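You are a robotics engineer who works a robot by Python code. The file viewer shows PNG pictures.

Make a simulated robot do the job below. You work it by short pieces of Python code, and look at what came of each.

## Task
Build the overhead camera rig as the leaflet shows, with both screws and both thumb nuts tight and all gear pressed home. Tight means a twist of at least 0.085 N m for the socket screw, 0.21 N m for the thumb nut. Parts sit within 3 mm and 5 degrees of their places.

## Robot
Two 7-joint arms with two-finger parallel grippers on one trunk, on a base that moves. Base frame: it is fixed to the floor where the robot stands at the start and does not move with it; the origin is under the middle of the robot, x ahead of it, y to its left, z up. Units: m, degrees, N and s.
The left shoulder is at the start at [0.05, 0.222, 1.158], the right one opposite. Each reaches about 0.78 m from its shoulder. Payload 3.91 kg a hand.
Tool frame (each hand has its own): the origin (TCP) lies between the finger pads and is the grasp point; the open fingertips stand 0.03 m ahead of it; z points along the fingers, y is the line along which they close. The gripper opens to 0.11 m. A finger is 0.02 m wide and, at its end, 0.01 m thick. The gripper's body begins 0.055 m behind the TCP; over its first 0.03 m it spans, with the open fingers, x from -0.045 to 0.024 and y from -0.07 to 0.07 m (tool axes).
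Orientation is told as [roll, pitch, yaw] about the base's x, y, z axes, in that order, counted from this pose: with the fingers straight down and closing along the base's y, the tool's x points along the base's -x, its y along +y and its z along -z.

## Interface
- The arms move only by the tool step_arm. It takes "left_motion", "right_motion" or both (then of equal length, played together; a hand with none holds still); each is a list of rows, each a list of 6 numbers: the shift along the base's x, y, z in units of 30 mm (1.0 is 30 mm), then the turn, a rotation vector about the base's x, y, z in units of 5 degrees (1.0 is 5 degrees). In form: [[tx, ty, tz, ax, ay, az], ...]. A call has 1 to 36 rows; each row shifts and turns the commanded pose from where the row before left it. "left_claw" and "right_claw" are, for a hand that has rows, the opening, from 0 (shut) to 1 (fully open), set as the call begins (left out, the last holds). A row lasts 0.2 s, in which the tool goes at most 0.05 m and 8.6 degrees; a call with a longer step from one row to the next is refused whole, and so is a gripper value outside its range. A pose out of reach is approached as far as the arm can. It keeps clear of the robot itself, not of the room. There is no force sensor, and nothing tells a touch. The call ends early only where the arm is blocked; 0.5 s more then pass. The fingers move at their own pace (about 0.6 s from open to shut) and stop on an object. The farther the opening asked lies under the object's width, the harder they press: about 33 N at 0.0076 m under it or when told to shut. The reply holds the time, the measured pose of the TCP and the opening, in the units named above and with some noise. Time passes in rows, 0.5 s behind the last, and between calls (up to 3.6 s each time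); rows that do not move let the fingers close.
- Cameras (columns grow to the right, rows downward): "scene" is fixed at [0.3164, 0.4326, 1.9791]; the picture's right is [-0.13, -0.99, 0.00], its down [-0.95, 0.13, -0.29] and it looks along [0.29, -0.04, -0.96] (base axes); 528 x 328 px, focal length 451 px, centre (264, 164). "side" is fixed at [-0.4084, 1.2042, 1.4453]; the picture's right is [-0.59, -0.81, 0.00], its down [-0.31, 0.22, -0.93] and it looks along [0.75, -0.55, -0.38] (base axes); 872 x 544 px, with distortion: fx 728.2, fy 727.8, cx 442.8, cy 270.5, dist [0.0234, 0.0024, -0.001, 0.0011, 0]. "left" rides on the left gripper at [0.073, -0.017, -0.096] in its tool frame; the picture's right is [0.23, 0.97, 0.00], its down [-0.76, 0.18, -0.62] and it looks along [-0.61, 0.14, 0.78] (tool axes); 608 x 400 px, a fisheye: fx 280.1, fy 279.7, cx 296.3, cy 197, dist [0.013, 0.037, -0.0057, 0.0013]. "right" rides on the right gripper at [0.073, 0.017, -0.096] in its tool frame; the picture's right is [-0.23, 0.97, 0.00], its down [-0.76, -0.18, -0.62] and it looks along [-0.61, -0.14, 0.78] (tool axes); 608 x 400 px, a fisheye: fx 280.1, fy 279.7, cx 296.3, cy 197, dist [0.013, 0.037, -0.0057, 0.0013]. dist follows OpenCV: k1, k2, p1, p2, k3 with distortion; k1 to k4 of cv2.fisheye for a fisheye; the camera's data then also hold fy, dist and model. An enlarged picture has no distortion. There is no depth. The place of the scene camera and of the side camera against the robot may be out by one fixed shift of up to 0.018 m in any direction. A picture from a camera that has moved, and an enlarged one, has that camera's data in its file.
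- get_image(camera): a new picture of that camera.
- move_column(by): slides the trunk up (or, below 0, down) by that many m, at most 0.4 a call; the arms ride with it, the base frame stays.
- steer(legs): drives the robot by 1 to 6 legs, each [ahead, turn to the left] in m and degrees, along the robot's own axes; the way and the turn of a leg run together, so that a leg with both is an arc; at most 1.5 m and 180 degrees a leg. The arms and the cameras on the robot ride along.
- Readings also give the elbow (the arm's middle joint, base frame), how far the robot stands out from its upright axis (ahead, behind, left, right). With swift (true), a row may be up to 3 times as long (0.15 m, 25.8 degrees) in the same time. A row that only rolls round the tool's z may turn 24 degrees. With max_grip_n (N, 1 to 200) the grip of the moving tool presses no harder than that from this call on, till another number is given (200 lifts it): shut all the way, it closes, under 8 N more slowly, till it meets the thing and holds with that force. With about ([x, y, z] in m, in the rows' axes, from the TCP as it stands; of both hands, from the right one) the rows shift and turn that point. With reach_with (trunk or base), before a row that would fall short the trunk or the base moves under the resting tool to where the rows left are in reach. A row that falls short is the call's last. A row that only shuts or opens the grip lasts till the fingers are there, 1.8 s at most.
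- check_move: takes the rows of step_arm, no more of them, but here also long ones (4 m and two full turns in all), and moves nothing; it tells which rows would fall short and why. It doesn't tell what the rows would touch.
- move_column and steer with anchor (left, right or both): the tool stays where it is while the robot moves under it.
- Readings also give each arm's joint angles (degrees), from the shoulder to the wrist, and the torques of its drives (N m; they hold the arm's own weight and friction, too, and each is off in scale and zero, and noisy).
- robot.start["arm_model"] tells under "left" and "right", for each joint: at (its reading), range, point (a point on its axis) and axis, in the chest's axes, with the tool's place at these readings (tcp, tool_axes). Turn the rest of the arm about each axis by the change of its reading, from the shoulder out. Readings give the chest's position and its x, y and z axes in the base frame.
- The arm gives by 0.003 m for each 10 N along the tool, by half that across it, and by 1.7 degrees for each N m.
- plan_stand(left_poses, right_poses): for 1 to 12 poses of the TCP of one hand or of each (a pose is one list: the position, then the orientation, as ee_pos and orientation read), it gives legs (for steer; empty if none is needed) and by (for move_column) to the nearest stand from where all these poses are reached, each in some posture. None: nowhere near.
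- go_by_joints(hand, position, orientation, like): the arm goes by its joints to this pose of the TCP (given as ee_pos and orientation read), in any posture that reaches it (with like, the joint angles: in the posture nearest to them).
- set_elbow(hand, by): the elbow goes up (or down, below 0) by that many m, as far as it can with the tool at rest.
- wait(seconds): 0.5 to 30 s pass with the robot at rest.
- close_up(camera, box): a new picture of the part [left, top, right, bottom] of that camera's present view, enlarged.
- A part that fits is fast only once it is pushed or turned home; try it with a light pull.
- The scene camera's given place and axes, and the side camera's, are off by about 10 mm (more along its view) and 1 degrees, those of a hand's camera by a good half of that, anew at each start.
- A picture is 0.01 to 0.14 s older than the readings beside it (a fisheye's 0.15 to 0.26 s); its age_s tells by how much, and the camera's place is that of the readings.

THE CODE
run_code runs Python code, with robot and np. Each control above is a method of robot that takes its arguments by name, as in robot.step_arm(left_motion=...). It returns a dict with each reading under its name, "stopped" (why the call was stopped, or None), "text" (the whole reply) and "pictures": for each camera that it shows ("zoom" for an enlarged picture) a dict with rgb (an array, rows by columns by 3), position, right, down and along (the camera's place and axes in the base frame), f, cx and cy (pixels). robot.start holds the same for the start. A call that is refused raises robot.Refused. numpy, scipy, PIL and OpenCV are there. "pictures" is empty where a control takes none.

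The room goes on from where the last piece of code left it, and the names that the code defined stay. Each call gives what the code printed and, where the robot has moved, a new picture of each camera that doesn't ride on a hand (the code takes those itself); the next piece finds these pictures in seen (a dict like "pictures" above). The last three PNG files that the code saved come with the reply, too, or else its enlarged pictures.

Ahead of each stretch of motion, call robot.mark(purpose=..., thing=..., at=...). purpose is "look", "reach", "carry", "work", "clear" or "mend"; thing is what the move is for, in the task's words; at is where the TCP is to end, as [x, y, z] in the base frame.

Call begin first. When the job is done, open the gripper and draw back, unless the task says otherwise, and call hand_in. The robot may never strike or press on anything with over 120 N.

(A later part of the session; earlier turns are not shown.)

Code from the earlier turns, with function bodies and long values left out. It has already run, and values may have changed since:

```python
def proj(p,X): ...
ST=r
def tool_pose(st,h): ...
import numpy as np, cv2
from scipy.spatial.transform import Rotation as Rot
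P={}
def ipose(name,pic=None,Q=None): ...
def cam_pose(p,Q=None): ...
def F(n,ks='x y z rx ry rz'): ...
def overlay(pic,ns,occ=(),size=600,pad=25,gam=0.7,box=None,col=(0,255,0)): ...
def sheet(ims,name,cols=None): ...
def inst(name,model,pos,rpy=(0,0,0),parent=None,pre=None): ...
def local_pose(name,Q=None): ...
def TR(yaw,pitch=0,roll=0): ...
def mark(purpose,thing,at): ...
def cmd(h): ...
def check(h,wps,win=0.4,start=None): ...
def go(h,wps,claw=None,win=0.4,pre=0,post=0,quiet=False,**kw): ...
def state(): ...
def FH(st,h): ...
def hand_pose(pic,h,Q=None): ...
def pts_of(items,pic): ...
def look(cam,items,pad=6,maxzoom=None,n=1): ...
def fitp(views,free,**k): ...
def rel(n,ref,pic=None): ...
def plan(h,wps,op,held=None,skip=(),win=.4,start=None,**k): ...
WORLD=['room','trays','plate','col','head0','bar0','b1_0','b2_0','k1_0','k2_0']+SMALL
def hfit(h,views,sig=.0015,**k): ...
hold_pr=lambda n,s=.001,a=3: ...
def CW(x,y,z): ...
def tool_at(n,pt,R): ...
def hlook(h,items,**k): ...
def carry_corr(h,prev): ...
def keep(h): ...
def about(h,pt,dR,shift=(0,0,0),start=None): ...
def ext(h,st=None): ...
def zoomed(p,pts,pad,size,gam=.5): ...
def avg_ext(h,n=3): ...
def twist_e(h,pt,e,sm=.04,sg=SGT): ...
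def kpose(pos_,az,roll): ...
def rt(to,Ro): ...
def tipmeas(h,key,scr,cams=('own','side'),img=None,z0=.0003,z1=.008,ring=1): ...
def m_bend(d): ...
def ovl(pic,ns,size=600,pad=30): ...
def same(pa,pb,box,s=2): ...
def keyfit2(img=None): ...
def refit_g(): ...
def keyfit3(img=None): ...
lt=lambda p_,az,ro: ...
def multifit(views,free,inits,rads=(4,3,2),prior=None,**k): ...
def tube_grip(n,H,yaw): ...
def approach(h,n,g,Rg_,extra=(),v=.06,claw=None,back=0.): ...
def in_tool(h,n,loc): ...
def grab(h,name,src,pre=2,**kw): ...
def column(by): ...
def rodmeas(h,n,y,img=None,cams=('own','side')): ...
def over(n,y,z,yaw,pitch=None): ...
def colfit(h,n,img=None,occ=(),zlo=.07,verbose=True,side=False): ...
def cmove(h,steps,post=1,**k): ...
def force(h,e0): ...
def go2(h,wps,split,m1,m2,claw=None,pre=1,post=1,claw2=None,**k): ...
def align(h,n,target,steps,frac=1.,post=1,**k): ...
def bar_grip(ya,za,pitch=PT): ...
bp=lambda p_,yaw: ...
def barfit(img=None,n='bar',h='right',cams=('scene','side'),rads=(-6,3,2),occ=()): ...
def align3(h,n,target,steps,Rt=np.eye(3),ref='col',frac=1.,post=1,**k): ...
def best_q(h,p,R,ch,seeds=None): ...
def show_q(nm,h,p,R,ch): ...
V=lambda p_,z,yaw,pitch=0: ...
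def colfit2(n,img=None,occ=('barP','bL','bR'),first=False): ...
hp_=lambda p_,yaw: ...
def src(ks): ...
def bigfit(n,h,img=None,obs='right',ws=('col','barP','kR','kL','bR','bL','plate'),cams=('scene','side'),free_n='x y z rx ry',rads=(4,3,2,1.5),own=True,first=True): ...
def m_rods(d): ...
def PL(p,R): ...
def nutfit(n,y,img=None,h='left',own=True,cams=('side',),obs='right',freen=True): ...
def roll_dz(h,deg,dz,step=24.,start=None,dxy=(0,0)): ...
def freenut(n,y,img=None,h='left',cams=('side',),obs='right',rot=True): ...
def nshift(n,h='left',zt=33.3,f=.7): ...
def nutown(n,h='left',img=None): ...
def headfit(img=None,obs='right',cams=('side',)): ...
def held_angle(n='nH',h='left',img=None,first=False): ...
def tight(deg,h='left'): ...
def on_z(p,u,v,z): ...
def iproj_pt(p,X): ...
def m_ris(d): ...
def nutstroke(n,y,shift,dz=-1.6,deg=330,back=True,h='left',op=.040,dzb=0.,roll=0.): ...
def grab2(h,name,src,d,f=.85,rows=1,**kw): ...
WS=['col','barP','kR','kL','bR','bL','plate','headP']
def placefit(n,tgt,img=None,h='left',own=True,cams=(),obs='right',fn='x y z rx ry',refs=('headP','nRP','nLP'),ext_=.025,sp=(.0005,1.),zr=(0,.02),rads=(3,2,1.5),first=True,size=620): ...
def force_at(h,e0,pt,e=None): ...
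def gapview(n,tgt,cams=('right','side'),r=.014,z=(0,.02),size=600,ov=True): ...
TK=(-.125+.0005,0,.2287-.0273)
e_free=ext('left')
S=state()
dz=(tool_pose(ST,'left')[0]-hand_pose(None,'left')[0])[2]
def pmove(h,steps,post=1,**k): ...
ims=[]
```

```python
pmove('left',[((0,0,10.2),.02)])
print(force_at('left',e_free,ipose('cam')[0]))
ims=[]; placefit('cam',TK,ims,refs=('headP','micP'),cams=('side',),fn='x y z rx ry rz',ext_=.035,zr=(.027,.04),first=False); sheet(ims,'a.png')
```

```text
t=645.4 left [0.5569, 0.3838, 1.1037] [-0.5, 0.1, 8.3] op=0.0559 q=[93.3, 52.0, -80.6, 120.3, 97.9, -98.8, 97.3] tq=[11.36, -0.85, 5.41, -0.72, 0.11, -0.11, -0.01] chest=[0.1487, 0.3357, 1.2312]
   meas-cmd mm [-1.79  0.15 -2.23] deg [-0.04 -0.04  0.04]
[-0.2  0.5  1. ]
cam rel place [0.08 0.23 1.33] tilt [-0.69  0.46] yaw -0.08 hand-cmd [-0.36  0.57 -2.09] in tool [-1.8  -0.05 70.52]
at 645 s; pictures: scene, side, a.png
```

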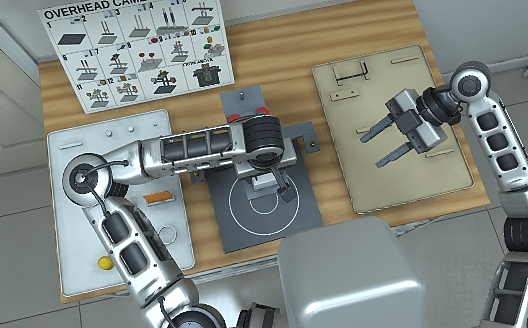

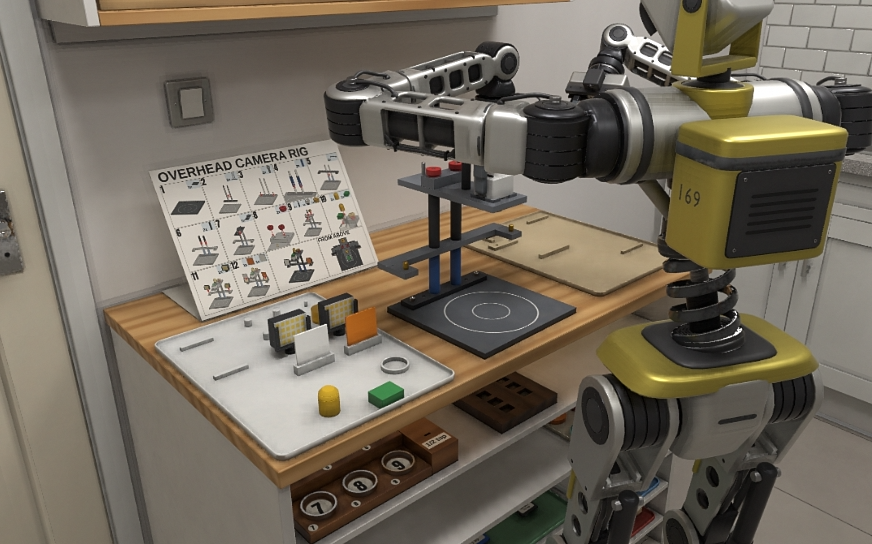

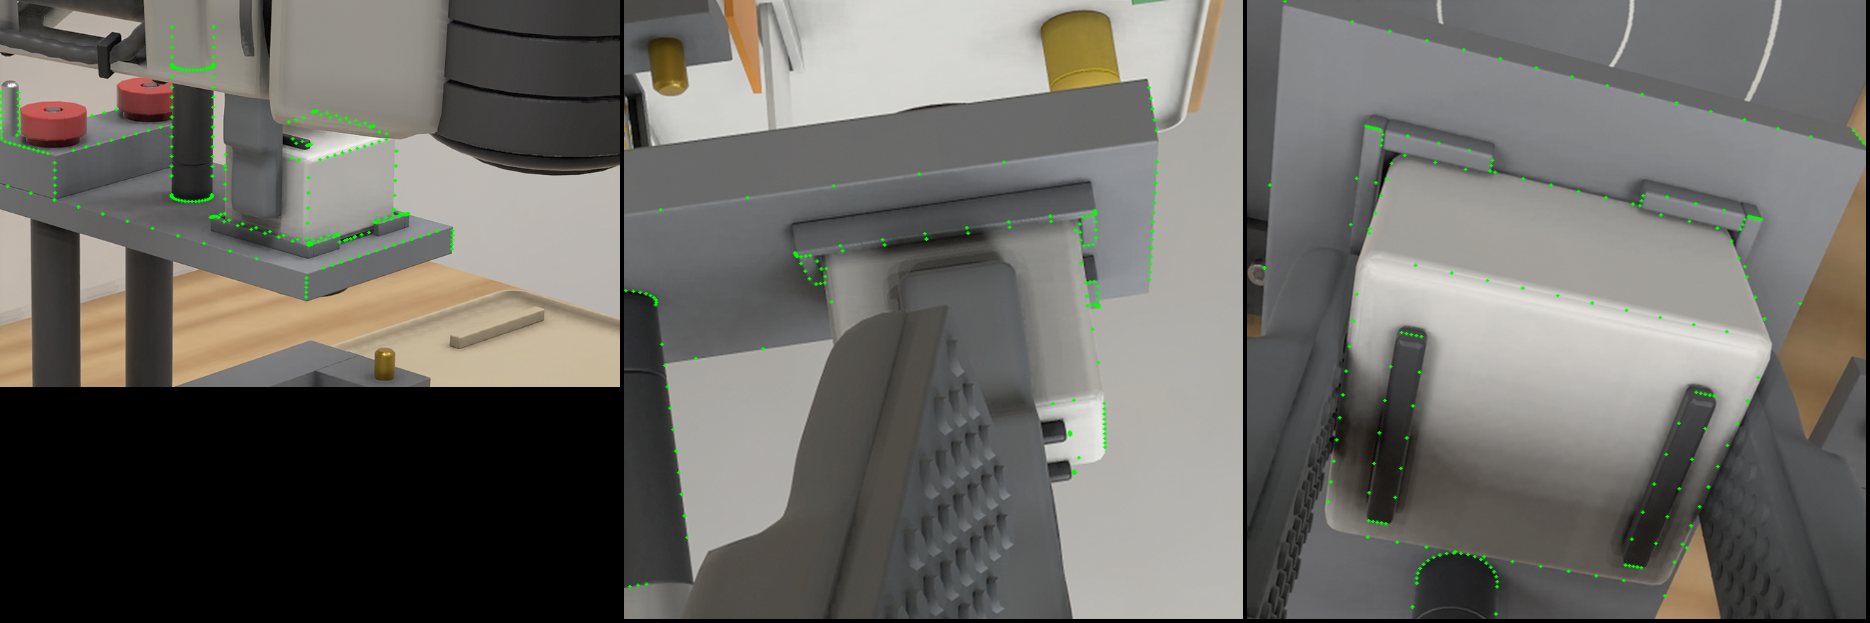

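```python
a=robot.close_up(camera='side',box=[170,205,290,280])['pictures']['zoom']['rgb']
b=robot.close_up(camera='side',box=[255,180,375,255])['pictures']['zoom']['rgb']
c=robot.close_up(camera='side',box=[185,245,305,320])['pictures']['zoom']['rgb']
d=robot.close_up(camera='side',box=[265,215,385,290])['pictures']['zoom']['rgb']
sheet([a,b,c,d],'a.png',cols=2)
a=robot.close_up(camera='scene',box=[150,25,238,80])['pictures']['zoom']['rgb']
b=robot.close_up(camera='scene',box=[75,62,163,117])['pictures']['zoom']['rgb']
sheet([a,b],'b.png',cols=2)
```

```text
at 645 s; pictures: a.png, b.png
```

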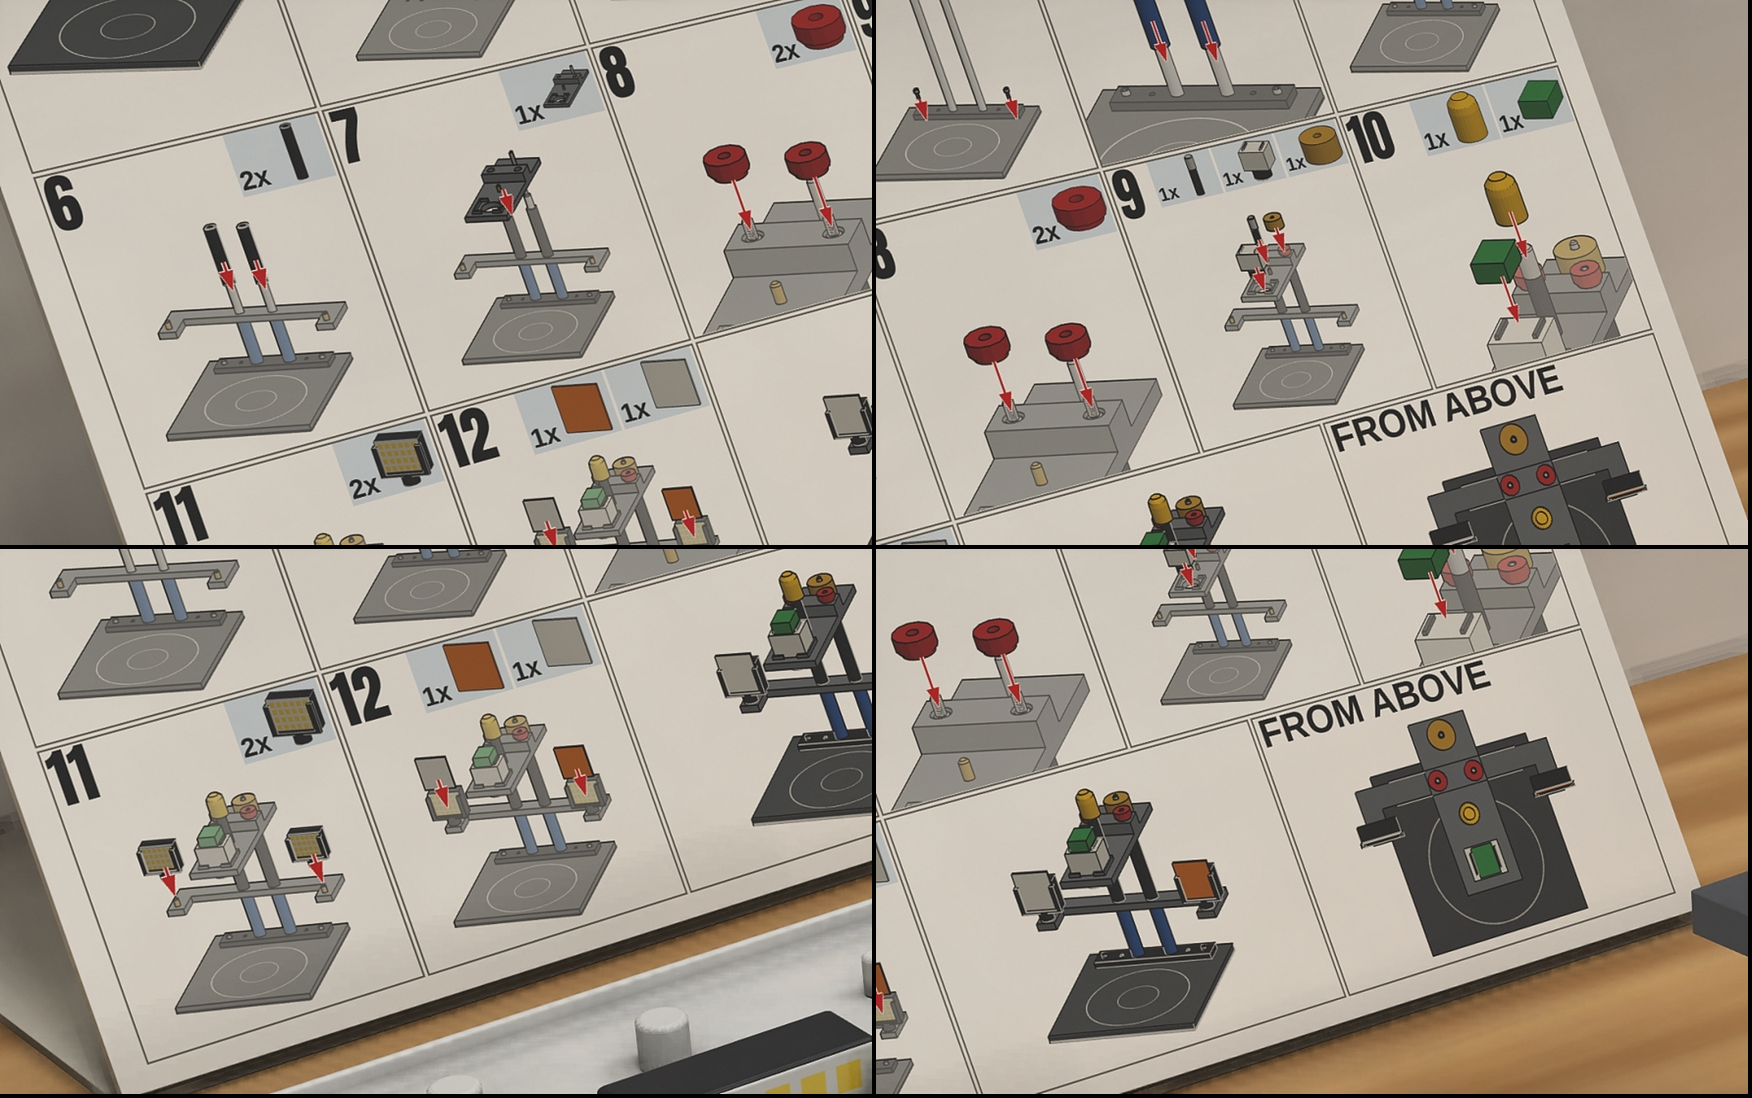

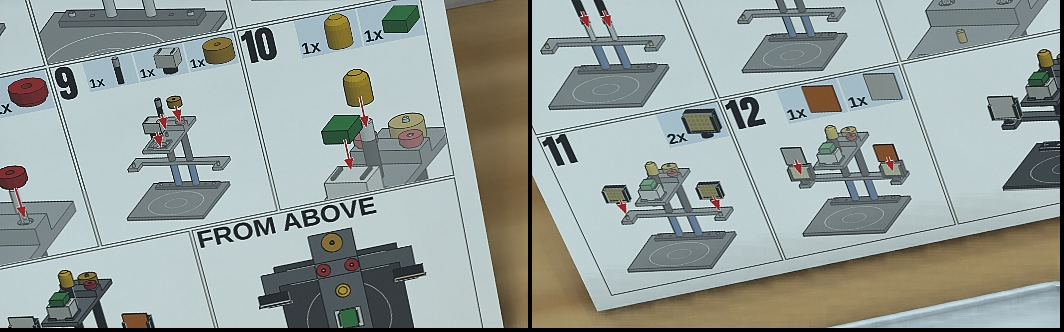

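```python
print(ipose('col')[1][:,2], ipose('headP')[1][:,2])
def camgap():
    pts=[CW(-.149,y,z) for y in(-.02,.02) for z in(.226,.24)]
    p=look('side',pts,pad=4,n=3); return zoomed(p,pts,12,600,gam=.8)
im0=[camgap()]
tc,Rc=cmd('left'); zc=-ipose('headP')[1][:,2]; dR=Rot.from_rotvec(np.cross(Rc[:,2],zc)).as_matrix()
pt=ipose('cam')[0]+[0,0,.0273]; p1=about('left',pt,dR,(0,0,-.002)); t0=hand_pose(None,'left')[0]; m0=tool_pose(ST,'left')[0]
go('left',[p1+(.01,),(p1[0]-[0,0,.016],p1[1],.02)],post=1)
S=state()
for k,v in zip(FH(S,'left')[:3],t0+(tool_pose(ST,'left')[0]-m0)*[0,0,1]-S['hp']['left'][0]): P[k]=float(v)
print(force_at('left',e_free,ipose('cam')[0]))
ims=[]; placefit('cam',TK,ims,refs=('headP','micP'),cams=('side',),fn='x y z rx ry rz',ext_=.035,zr=(.027,.04),first=False); im0.append(camgap()); sheet(ims+im0,'a.png',cols=3)
```

```text
[0.0001 0.0002 1.    ] [-0.0001  0.0003  1.    ]
t=647.3 left [0.5585, 0.3824, 1.1005] [-0.2, -0.7, 8.3] op=0.0560 q=[92.7, 51.7, -80.9, 120.3, 96.6, -98.7, 97.6] tq=[-0.15, -2.43, -3.09, 0.79, 0.38, 0.72, 0.02] chest=[0.1466, 0.3359, 1.232]
   meas-cmd mm [-0.13 -0.91 12.57] deg [-0.08 -0.72  0.04]
[ -1.2  -2.6 -32.8]
cam rel place [ 1.79 -0.14 -0.21] tilt [-1.48  0.25] yaw 0.04 hand-cmd [ 0.54  0.4  14.26] in tool [-1.8  -0.14 70.45]
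at 647 s; pictures: scene, side, a.png
```

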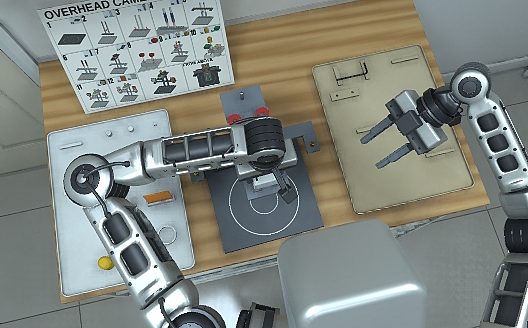

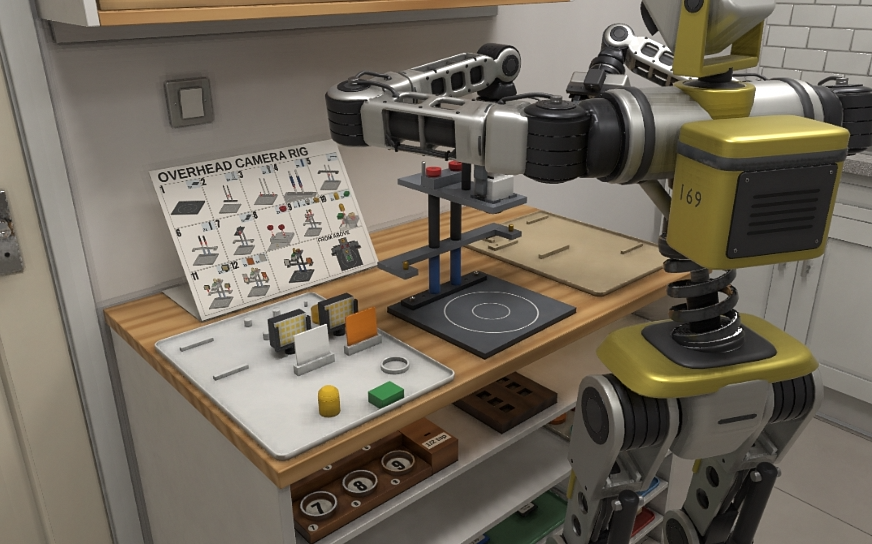

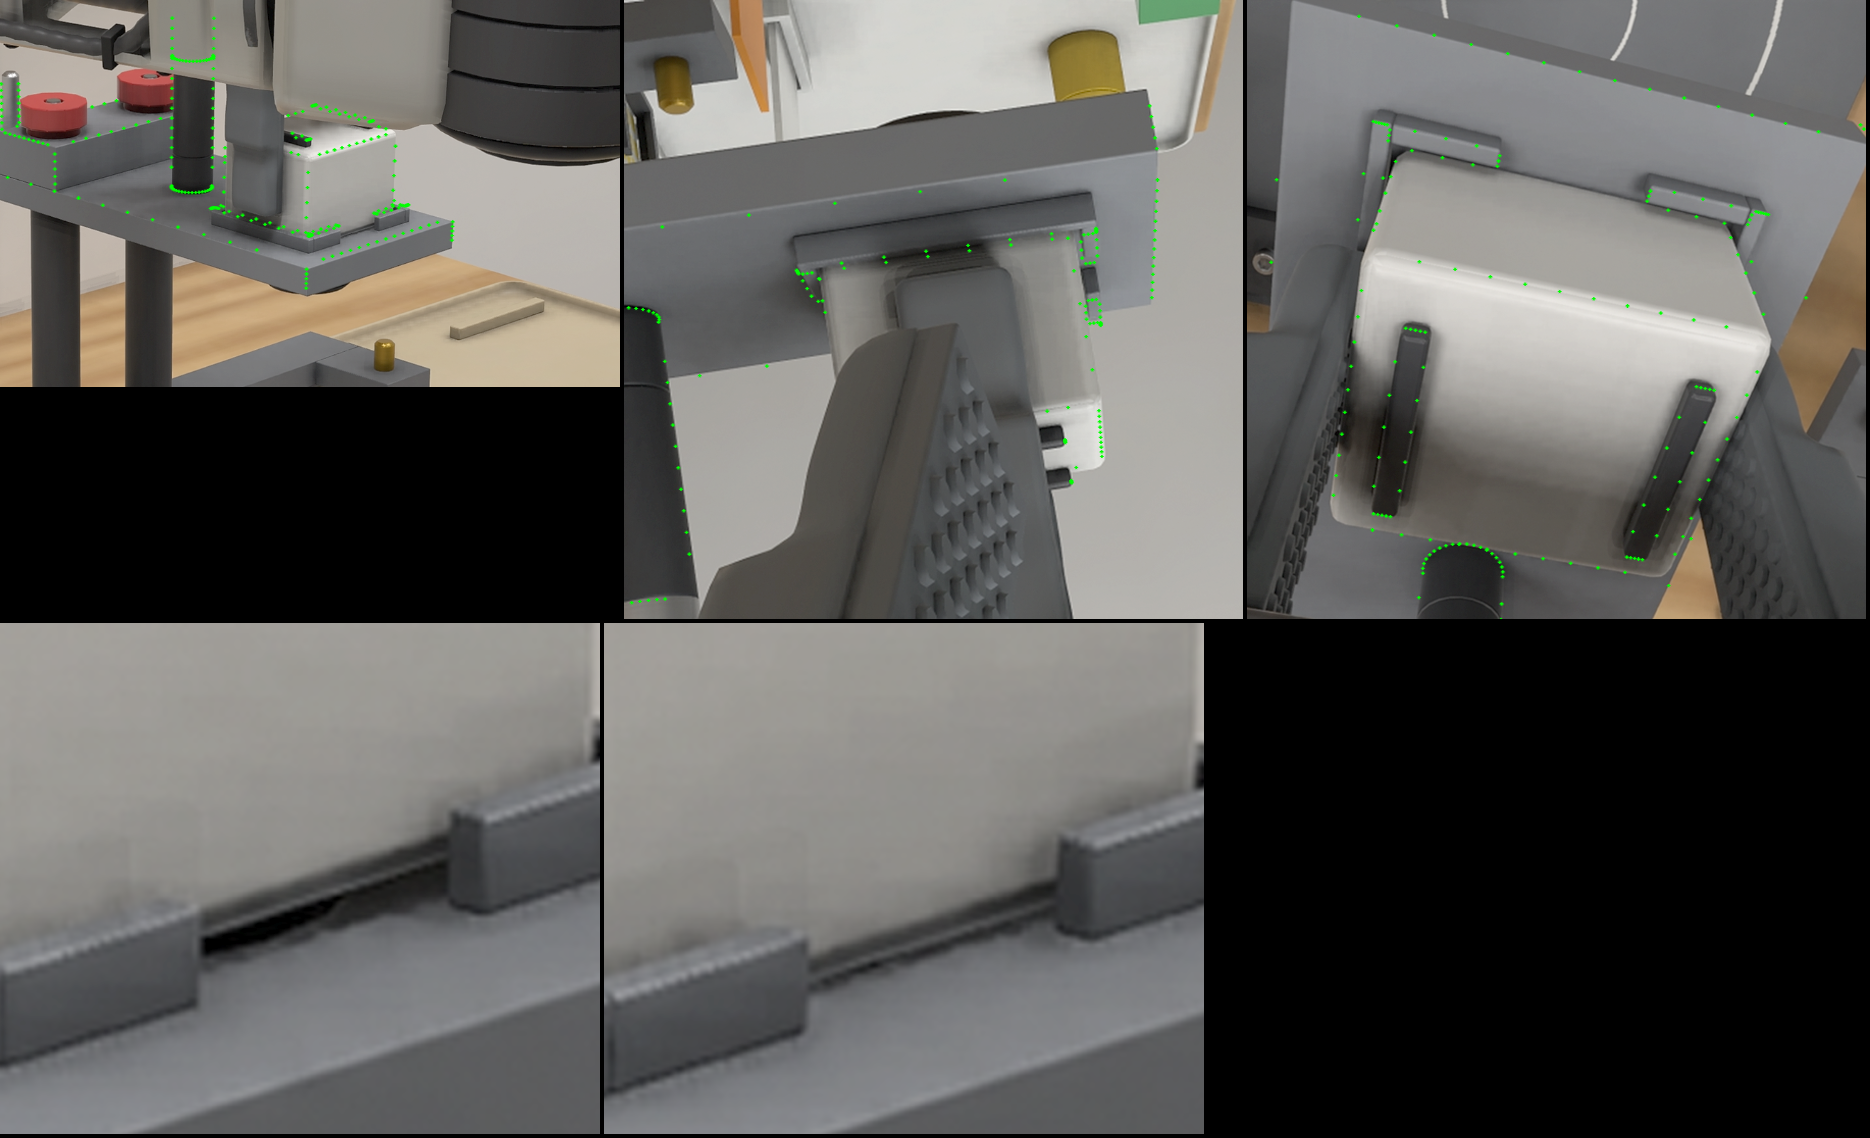

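```python
pmove('left',[((0,0,18.3),.025)])
print(force_at('left',e_free,ipose('cam')[0]))
ims=[]; placefit('cam',TK,ims,refs=('headP','micP'),cams=('side',),fn='x y z rx ry rz',ext_=.035,zr=(.027,.04),first=False); im0.append(camgap()); sheet(ims+im0,'a.png',cols=3)
```

```text
t=648.8 left [0.5584, 0.3827, 1.1057] [-0.1, 0.0, 8.1] op=0.0559 q=[93.4, 51.9, -81.2, 120.3, 97.6, -98.6, 97.4] tq=[10.92, 0.22, 5.31, -0.86, 0.13, -0.43, -0.1] chest=[0.1492, 0.3358, 1.2338]
   meas-cmd mm [-0.23 -0.62 -0.53] deg [-0.08 -0.01 -0.16]
[0.  1.7 1. ]
cam rel place [-0.39  0.33  3.03] tilt [-0.18  0.08] yaw -0.16 hand-cmd [-0.44  0.5  -0.79] in tool [-1.32 -0.03 70.43]
at 649 s; pictures: scene, side, a.png
```

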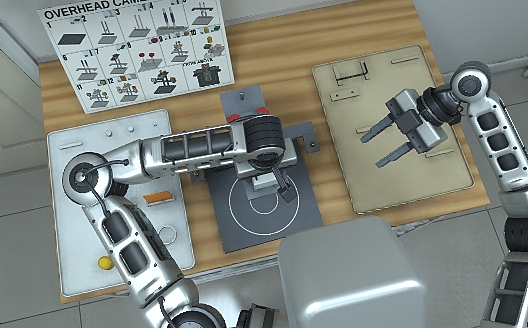

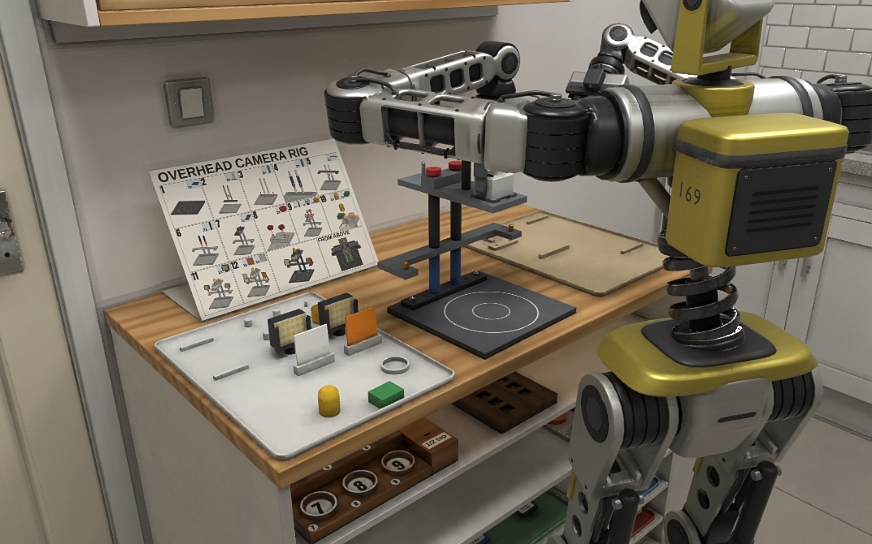

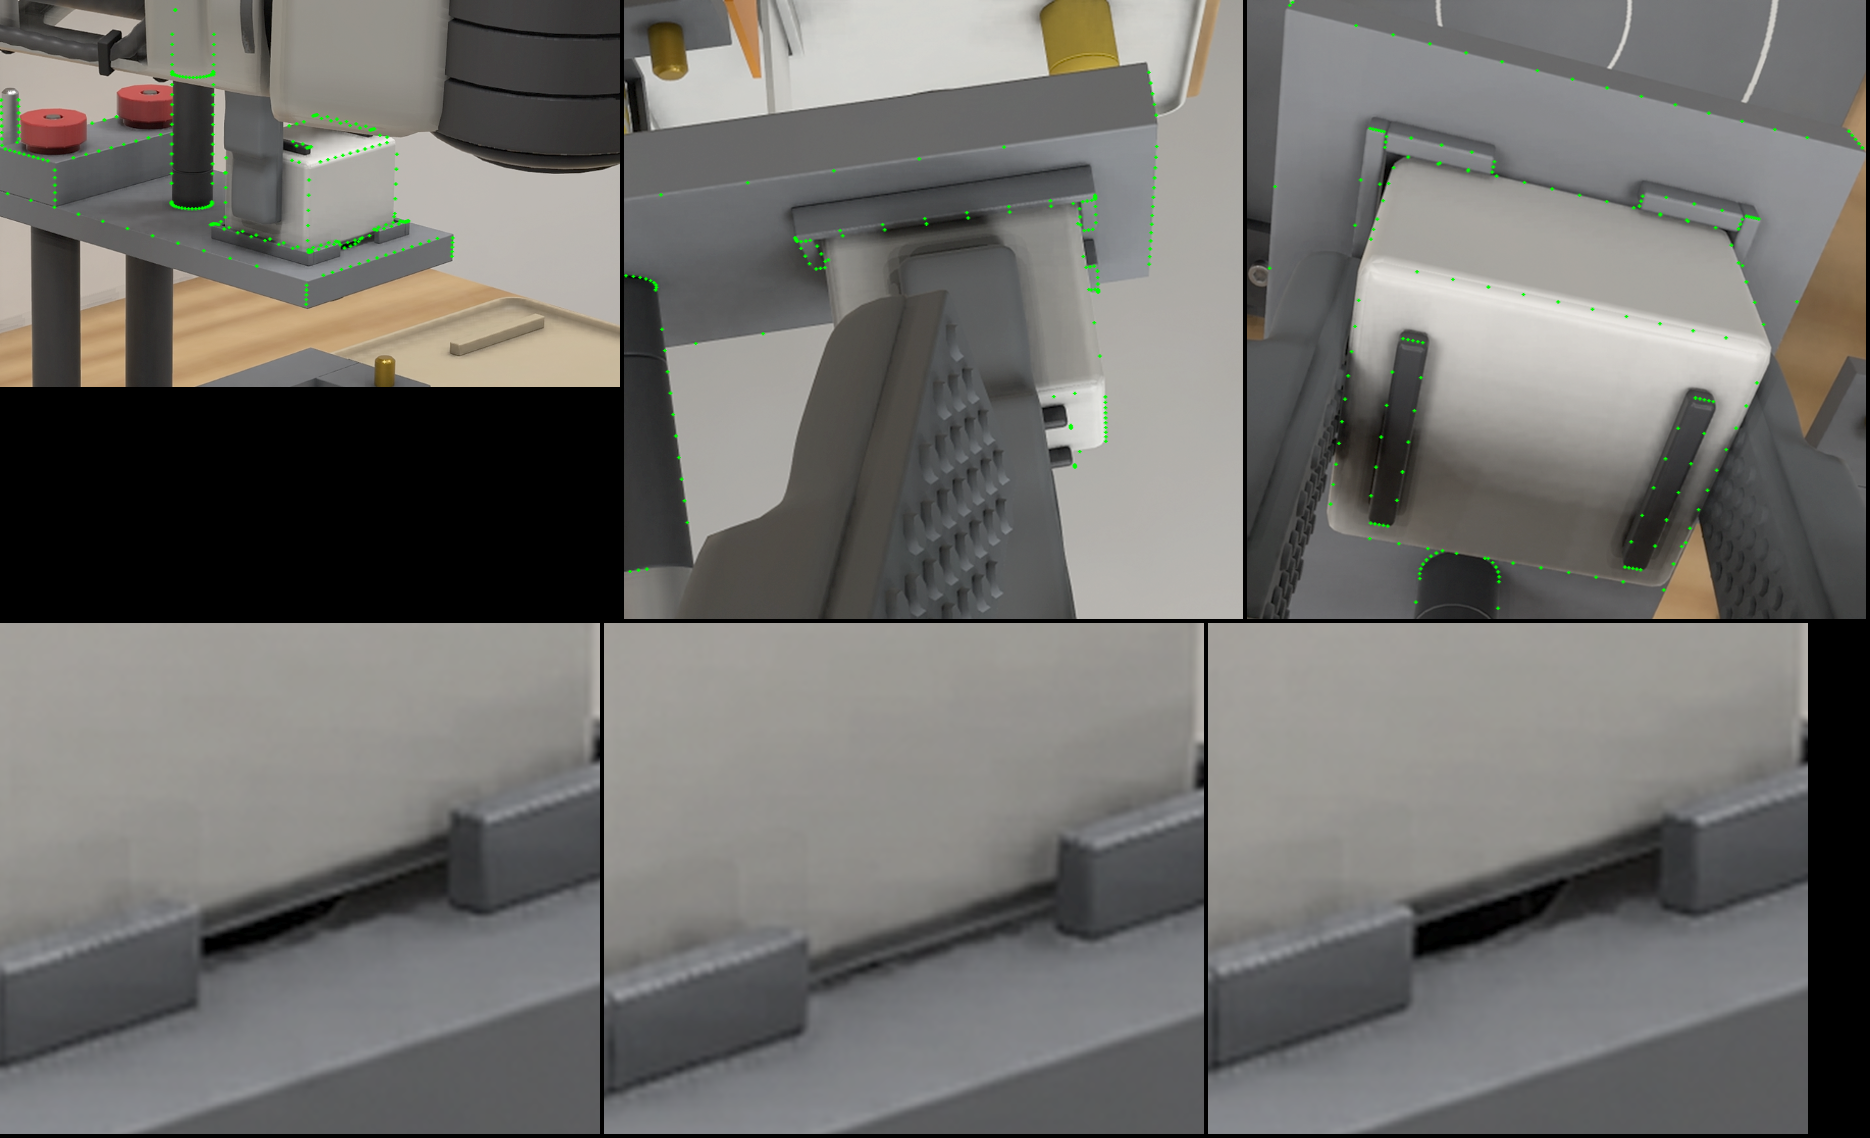

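```python
pts=[CW(-.149,y,z) for y in(-.02,.02) for z in(.226,.24)]
p=look('side',pts,pad=4,n=6)
uv=proj(p,pts_of(pts,p)); lo=uv.min(0)-12; hi=uv.max(0)+12; sc=600/(hi-lo).max()
img=zoomed(p,pts,12,600,gam=.8).copy()
tH,RH=ipose('headP')
def HP(x,y,z): return tH+RH@np.array([x,y,z])
def pj(X): return (np.array(iproj_pt(p,X))-lo)*sc
big=cv2.resize(img,None,fx=1.5,fy=1.5,interpolation=cv2.INTER_CUBIC); big2=big.copy()
for g_,colr in((0,(255,0,0)),(.002,(0,255,0)),(.004,(0,128,255))):
    for y in np.linspace(-.012,.012,7):
        u=pj(HP(-.149,y,.012+g_))*1.5; cv2.circle(big,(int(u[0]),int(u[1])),2,colr,-1)
for a in np.linspace(140,220,17):
    u=pj(HP(-.125+.0215*np.cos(np.radians(a)),.0215*np.sin(np.radians(a)),.012))*1.5; cv2.circle(big,(int(u[0]),int(u[1])),2,(255,255,0),-1)
for y in(-.012,.012):
  for x in(-.1526,-.1496):
    for z in(.012,.018):
        u=pj(HP(x,y,z))*1.5; cv2.circle(big,(int(u[0]),int(u[1])),3,(255,0,255),-1)
print('px/mm vertical',pj(HP(-.149,0,.012))-pj(HP(-.149,0,.013)))
o=cam_pose(p)[0]; v=(HP(-.149,0,.012)-o)@RH; print('view',v,np.degrees(np.arctan2(-v[2],v[0])))
sheet([big,cv2.resize(im0[1],None,fx=1.5,fy=1.5,interpolation=cv2.INTER_CUBIC)],'a.png')
```

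```text
px/mm vertical [-0.4845 16.9349]
view [ 0.8163 -0.9431 -0.3846] 25.2265378370017
at 649 s; pictures: a.png
```

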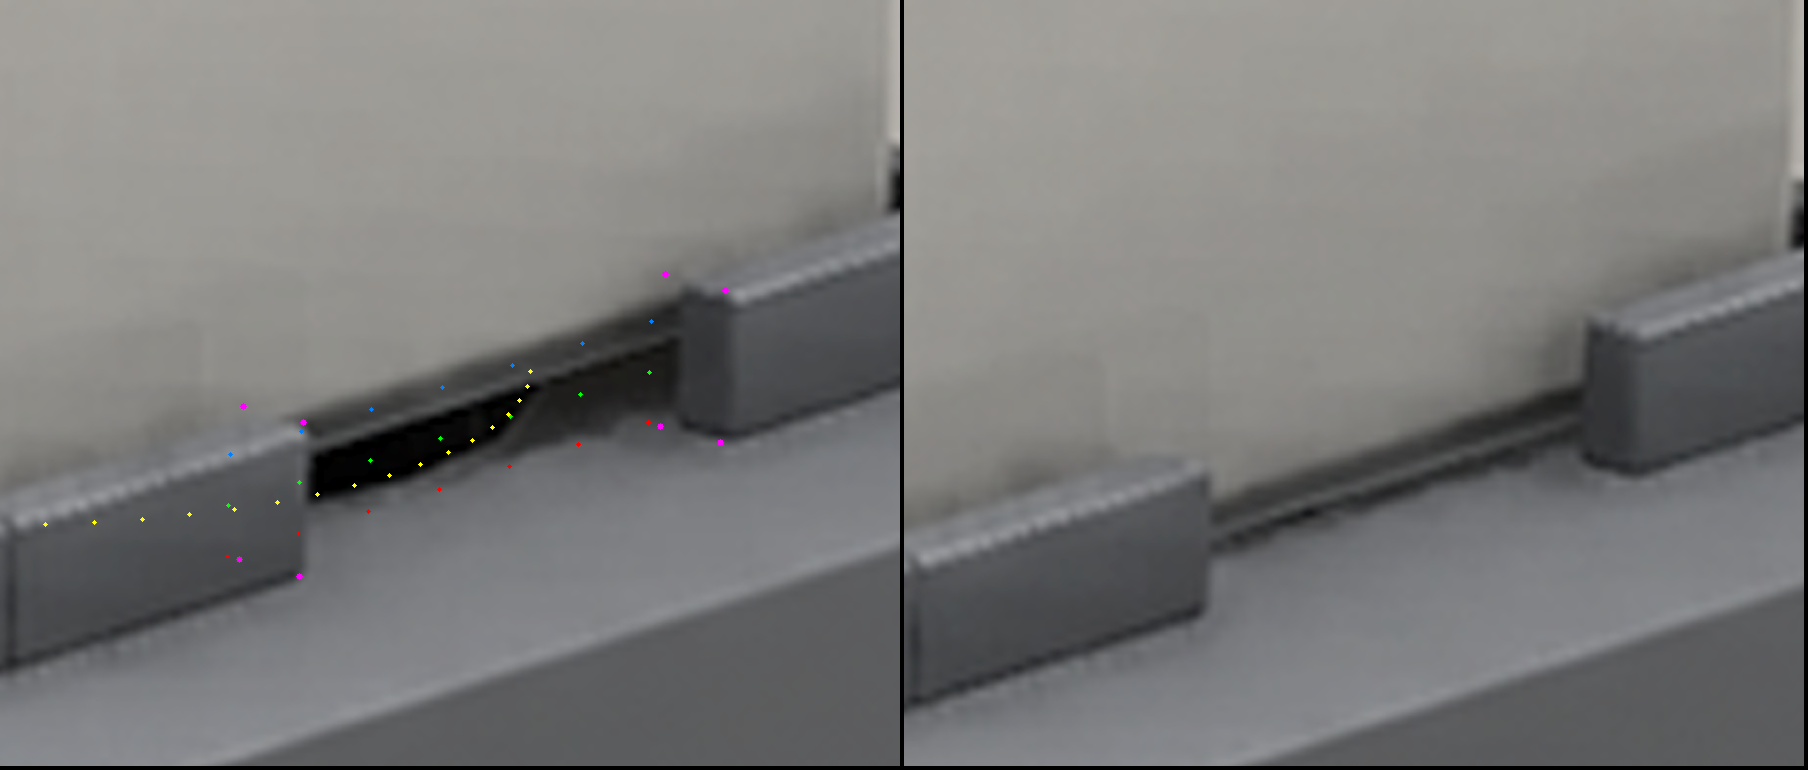

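```python
pmove('left',[((.3,-.3,-10.0),.02)],post=0)
print(force_at('left',e_free,ipose('cam')[0]))
pmove('left',[((0,0,6.0),.02)],post=1)
print(force_at('left',e_free,ipose('cam')[0]))
ims=[]; placefit('cam',TK,ims,refs=('headP','micP'),cams=('side',),fn='x y z rx ry rz',ext_=.035,zr=(.027,.04),first=False); im0=[camgap()]
inst('camP','camera',(-.1245,0,.2287-.0273+.0007),parent='col'); WORLD.append('camP')
tw=ipose('cw0')[0]; pc=look('scene',['cw0'],pad=8,n=2); im0.append(overlay(pc,['cw0'],size=400))
tc,Rc=cmd('left'); Rg=TR(5,0); g=tw+[0,0,.035]
w=[(tc+[0,0,.05],Rc,.1,41),(np.array([.61,.52,1.14]),Rg,.22,41),(g+[-.015,-.015,.12],Rg,.22,41),(g+[0,0,.05],Rg,.1,41)]
plan('left',w+[(g,Rg,.06)],.066,skip=('cw0',)); check('left',w+[(g,Rg,.06)])
sheet(ims[:1]+im0,'a.png')
```

```text
t=650.1 left [0.5578, 0.3831, 1.1018] [-0.2, -0.5, 8.2] op=0.0559 q=[92.9, 51.9, -81.4, 120.5, 96.7, -98.3, 97.4] tq=[6.28, -1.07, 1.8, -0.62, 0.03, 0.2, -0.03] chest=[0.1476, 0.3358, 1.234]
   meas-cmd mm [-1.17  0.04  5.57] deg [-0.11 -0.52 -0.06]
[  0.3  -0.8 -13.7]
t=651.2 left [0.558, 0.383, 1.1022] [-0.2, -0.3, 8.2] op=0.0559 q=[93.0, 51.9, -81.3, 120.4, 97.0, -98.4, 97.4] tq=[8.94, -1.04, 4.31, -0.86, 0.03, 0.01, -0.07] chest=[0.1479, 0.3359, 1.2326]
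   meas-cmd mm [-0.97 -0.06 -0.03] deg [-0.14 -0.32 -0.06]
[ 0.2 -0.1 -4.4]
cam rel place [0.74 0.46 0.42] tilt [-0.31  0.03] yaw 0.06 hand-cmd [0.09 0.99 0.69] in tool [-1.29 -0.01 70.53]
21 rows; ik err 0.0000; q min [  66.   51.  -92.   66.   88. -106.   26.] max [ 98.  78. -77. 120. 103. -64.  97.] end [ 66.  65. -92.  66.  90. -64.  26.] elbow [0.484 0.727 1.173]
   near: finger-trays 5.0@20, finger-camP 5.4@1, finger-pegb2_0 5.9@19, finger-room 10.9@20, finger-headP 12.4@0, finger-micP 22.6@4, box-micP 24.8@0
21 rows; every row is in reach
    0 [ 94.  52. -81. 120.  98. -99.  97.] err 0.0000 elbow [0.534 0.667 1.249]
    4 [  97.   61.  -77.  118.  102. -105.   85.] err 0.0000 elbow [0.507 0.709 1.258]
    8 [ 88.  77. -82. 106.  91. -96.  54.] err 0.0000 elbow [0.448 0.767 1.233]
    12 [ 77.  73. -88.  81.  88. -79.  33.] err 0.0000 elbow [0.463 0.755 1.209]
    16 [ 70.  68. -91.  70.  89. -69.  28.] err 0.0000 elbow [0.478 0.738 1.187]
    20 [ 66.  65. -92.  66.  90. -64.  26.] err 0.0000 elbow [0.484 0.727 1.173]
at 651 s; pictures: scene, side, a.png
```

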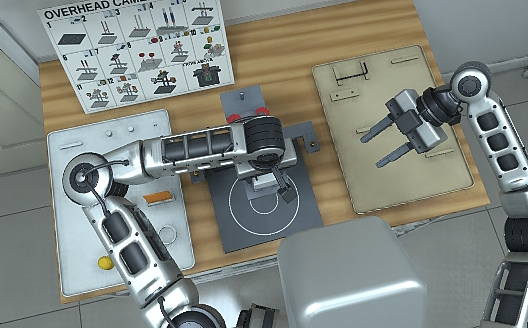

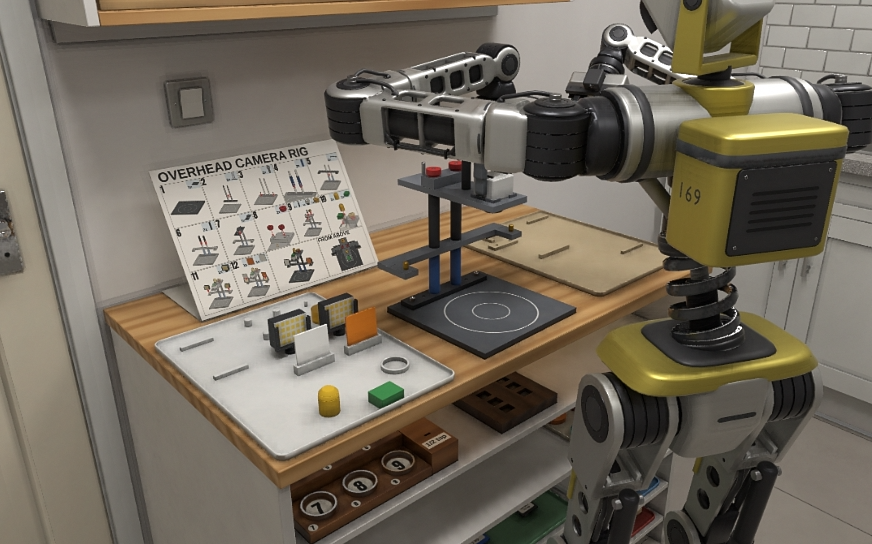

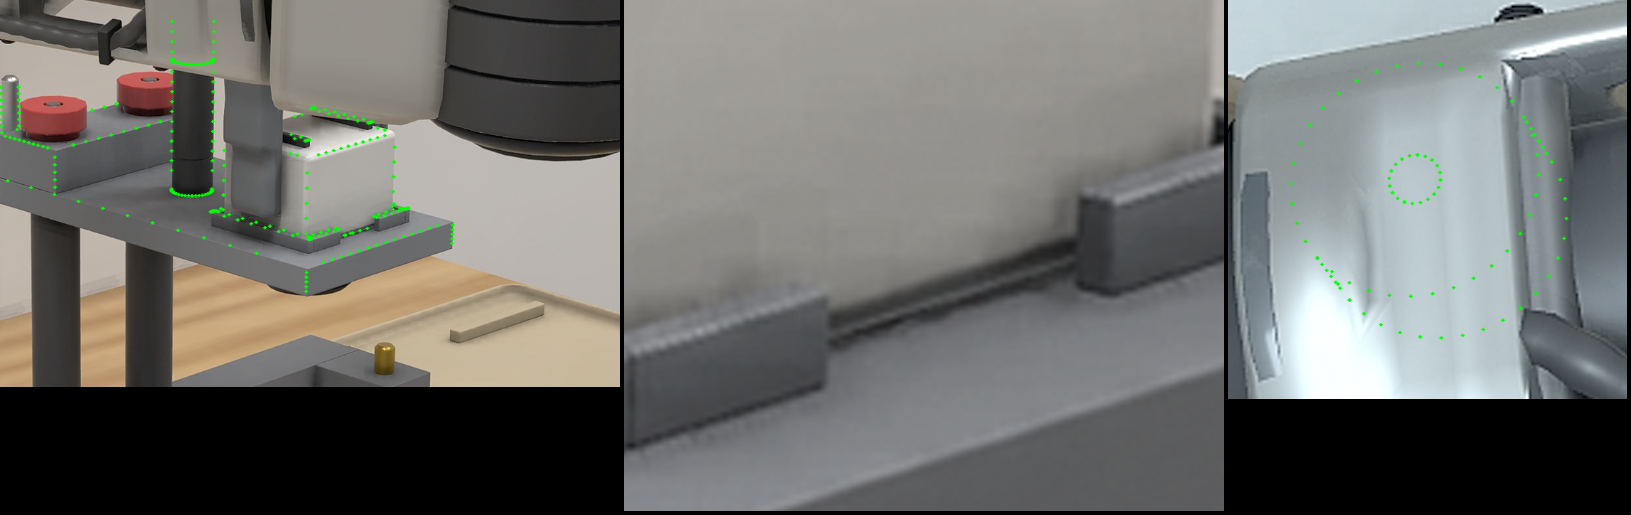

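```python
w=[(tc+[0,0,.05],Rc,.1,41),(np.array([.60,.52,1.14]),Rg,.22,41),(g+[-.015,-.015,.12],Rg,.22,41),(g+[0,0,.05],Rg,.1,41)]
go2('left',w,5,('clear','camera',w[0][0]),('reach','counterweight',g),claw=.068,claw2=None,pre=1,post=2)
wp,im=approach('left','cw0',g,Rg,extra=[])
print(np.round(wp[0]-cmd('left')[0],4)); ims=[im]
def rigfit(ns,img=None,obs='right',cams=('scene',),fn='x y z rx ry rz',rads=(4,3,2,1.5),size=560):
    S=state(); occ=[x for x in WORLD if x not in('room','trays')]
    if obs:
        p=look(obs,['headP','barP'],pad=8,n=2); fitp([(p,WS)],FH(S,obs),rads=(-6,3,2),occ=occ,verbose=False)
    views=[(look(c,ns,pad=8,n=2),ns) for c in tuple(cams)+((obs,) if obs else ())]
    fr=[];pr={}
    for n in ns: fr+=F(n,fn); pr.update(hold_pr(n,.001,2))
    fitp(views,fr,rads=rads,prior=pr,occ=occ,verbose=False)
    for n in ns: r,a=rel(n,'col'); print(n,np.round(r,2),np.round(a,2))
    if img is not None: img+=[overlay(p,ns,size=size,occ=occ) for p,_ in views]
headfit(None,cams=('scene',)); rigfit(['camP'],ims); sheet(ims,'a.png')
```

```text
t=656.0 left [0.733, 0.6524, 0.9063] [0.0, 0.0, 5.1] op=0.0678 q=[69.6, 68.6, -89.3, 71.6, 88.7, -70.3, 28.4] tq=[9.89, 2.88, 4.85, -0.24, 0.06, -0.05, -0.04] chest=[0.1479, 0.3361, 1.2382]
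   meas-cmd mm [-0.44 -0.18 -1.12] deg [0.  0.  0.1]
hand-cmd [-1.22 -0.21 -0.87]
[ 0.0012  0.0002 -0.0491]
head (array([  0.3032,   0.1458, 216.6284]), array([ 0.096 , -0.0995,  0.0802]))
camP [-124.38    1.3   202.24] [0.66 0.06 0.14]
at 656 s; pictures: scene, side, a.png
```

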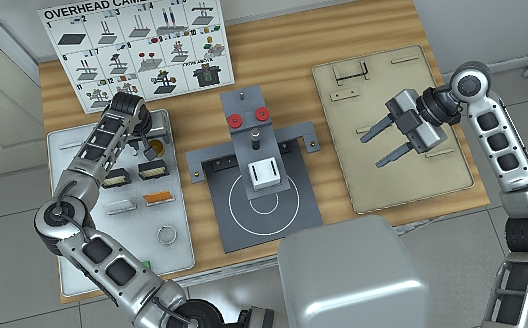

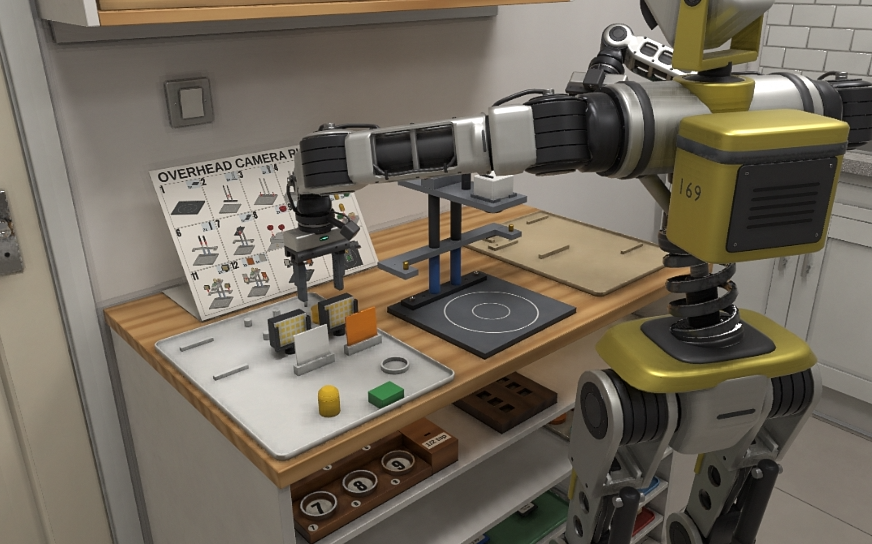

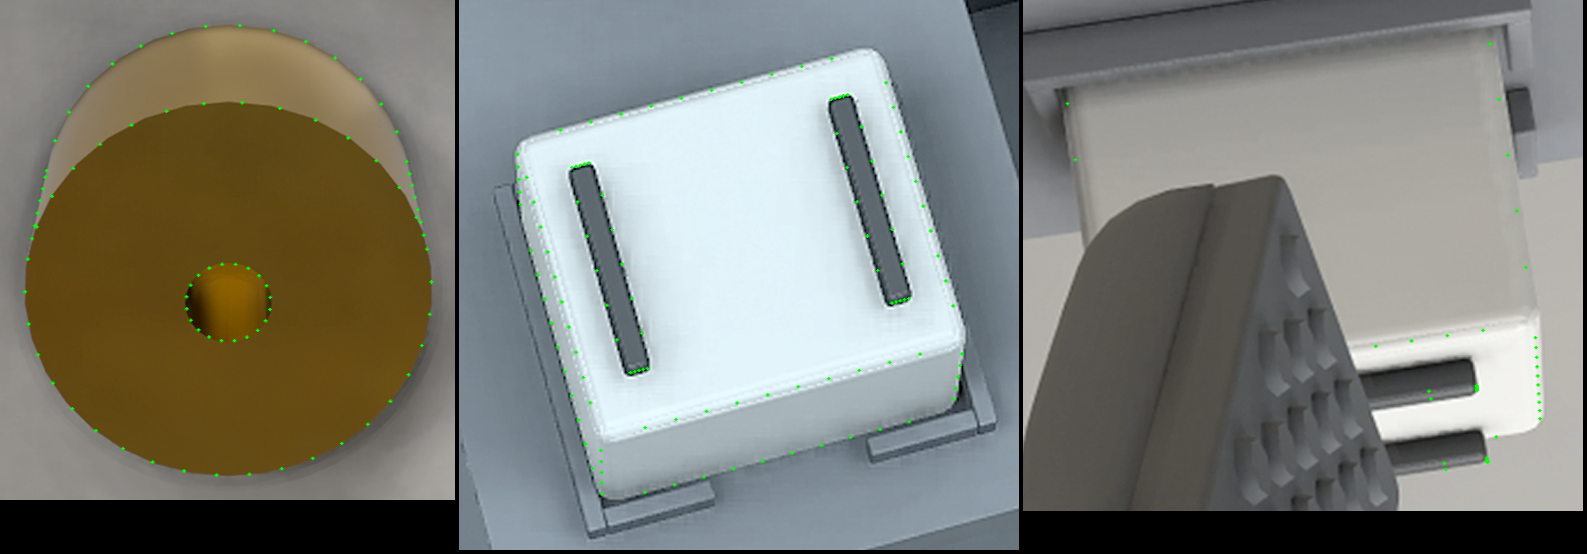

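```python
prev=keep('left'); go('left',[wp],claw=.056,post=2); carry_corr('left',prev)
S=state(); p=hlook('left',['cw0'],pad=20,n=2); hfit('left',[(p,['cw0'])],rads=(-6,3,2),verbose=False)
d=in_tool('left','cw0',(0,0,.035)); print(d, force('left',np.zeros(7)))
assert abs(d[1])<3.5 and abs(d[2])<3
grab2('left','cw','cw0',(d[0],d[1]))
S=state(); p=hlook('left',['cw'],pad=20,n=2)
fitp([(p,['cw'])],F('cw','x y z rx ry'),rads=(-6,3,2),prior=hold_pr('cw',.001,.5)); print(local_pose('cw')[0]*1000, np.round(ipose('cw')[1][:,2],4))
sheet([overlay(p,['cw'],size=500,pad=60)],'a.png')
TW=(.0604,0,.2287)
tc,Rc=cmd('left'); Rt=TR(5); top=tool_at('cw',CW(TW[0],0,.229+.029+.006),Rt)
w=[(tc+[0,0,.04],Rc,.08,41),(tc+[0,-.015,.13],Rc,.2,41),(np.array([.735,.53,1.135]),Rt,.2,41),(top+[0,0.01,.02],Rt,.2,41),(top,Rt,.05,41)]
plan('left',w,.044,held='cw'); check('left',w)
```

```text
t=657.7 left [0.7352, 0.6517, 0.8573] [0.0, 0.0, 5.1] op=0.0558 q=[63.8, 63.9, -89.5, 64.7, 89.5, -64.2, 26.0] tq=[9.98, 4.88, 4.3, 0.02, 0.03, -0.03, -0.03] chest=[0.1478, 0.3361, 1.2382]
   meas-cmd mm [ 0.55 -1.09 -0.99] deg [0.03 0.01 0.22]
hand-cmd [ 0.57 -0.7  -1.  ]
[ 1.735   0.6407 -0.1359] [-0.2  0.4 -0.7]
opening 0.0435
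cw.x=0.81(0.13) cw.y=0.15(0.09) cw.z=34.78(0.17) cw.rx=-0.04(0.22) cw.ry=-0.05(0.18)
   left/cw n=67/70 mad=0.18
[ 0.8115  0.148  34.7772] [-0.0009 -0.0007  1.    ]
17 rows; ik err 0.0000; q min [  64.   42.  -89.   66.   87. -105.   26.] max [ 95.  71. -79.  83.  90. -65.  57.] end [  94.   42.  -80.   73.   89. -103.   57.] elbow [0.554 0.619 1.257]
   near: held-trays 5.1@0, finger-trays 9.9@0, held-room 10.9@0, finger-room 15.7@0, finger-pegb2_0 16.3@0, held-headP 18.8@16, finger-headP 20.9@16, wrist-room 21.0@12
17 rows; every row is in reach
    0 [ 64.  65. -89.  66.  89. -65.  26.] err 0.0000 elbow [0.483 0.728 1.175]
    3 [ 70.  69. -88.  72.  88. -72.  28.] err 0.0000 elbow [0.475 0.741 1.195]
    6 [ 81.  70. -84.  81.  87. -87.  35.] err 0.0000 elbow [0.475 0.744 1.222]
    9 [  91.   62.  -80.   82.   89. -101.   45.] err 0.0000 elbow [0.505 0.713 1.245]
    12 [  95.   47.  -79.   76.   90. -105.   54.] err 0.0000 elbow [0.545 0.644 1.262]
    15 [  94.   42.  -80.   73.   89. -103.   57.] err 0.0000 elbow [0.554 0.619 1.258]
    16 [  94.   42.  -80.   73.   89. -103.   57.] err 0.0000 elbow [0.554 0.619 1.257]
at 659 s; pictures: scene, side, a.png
```

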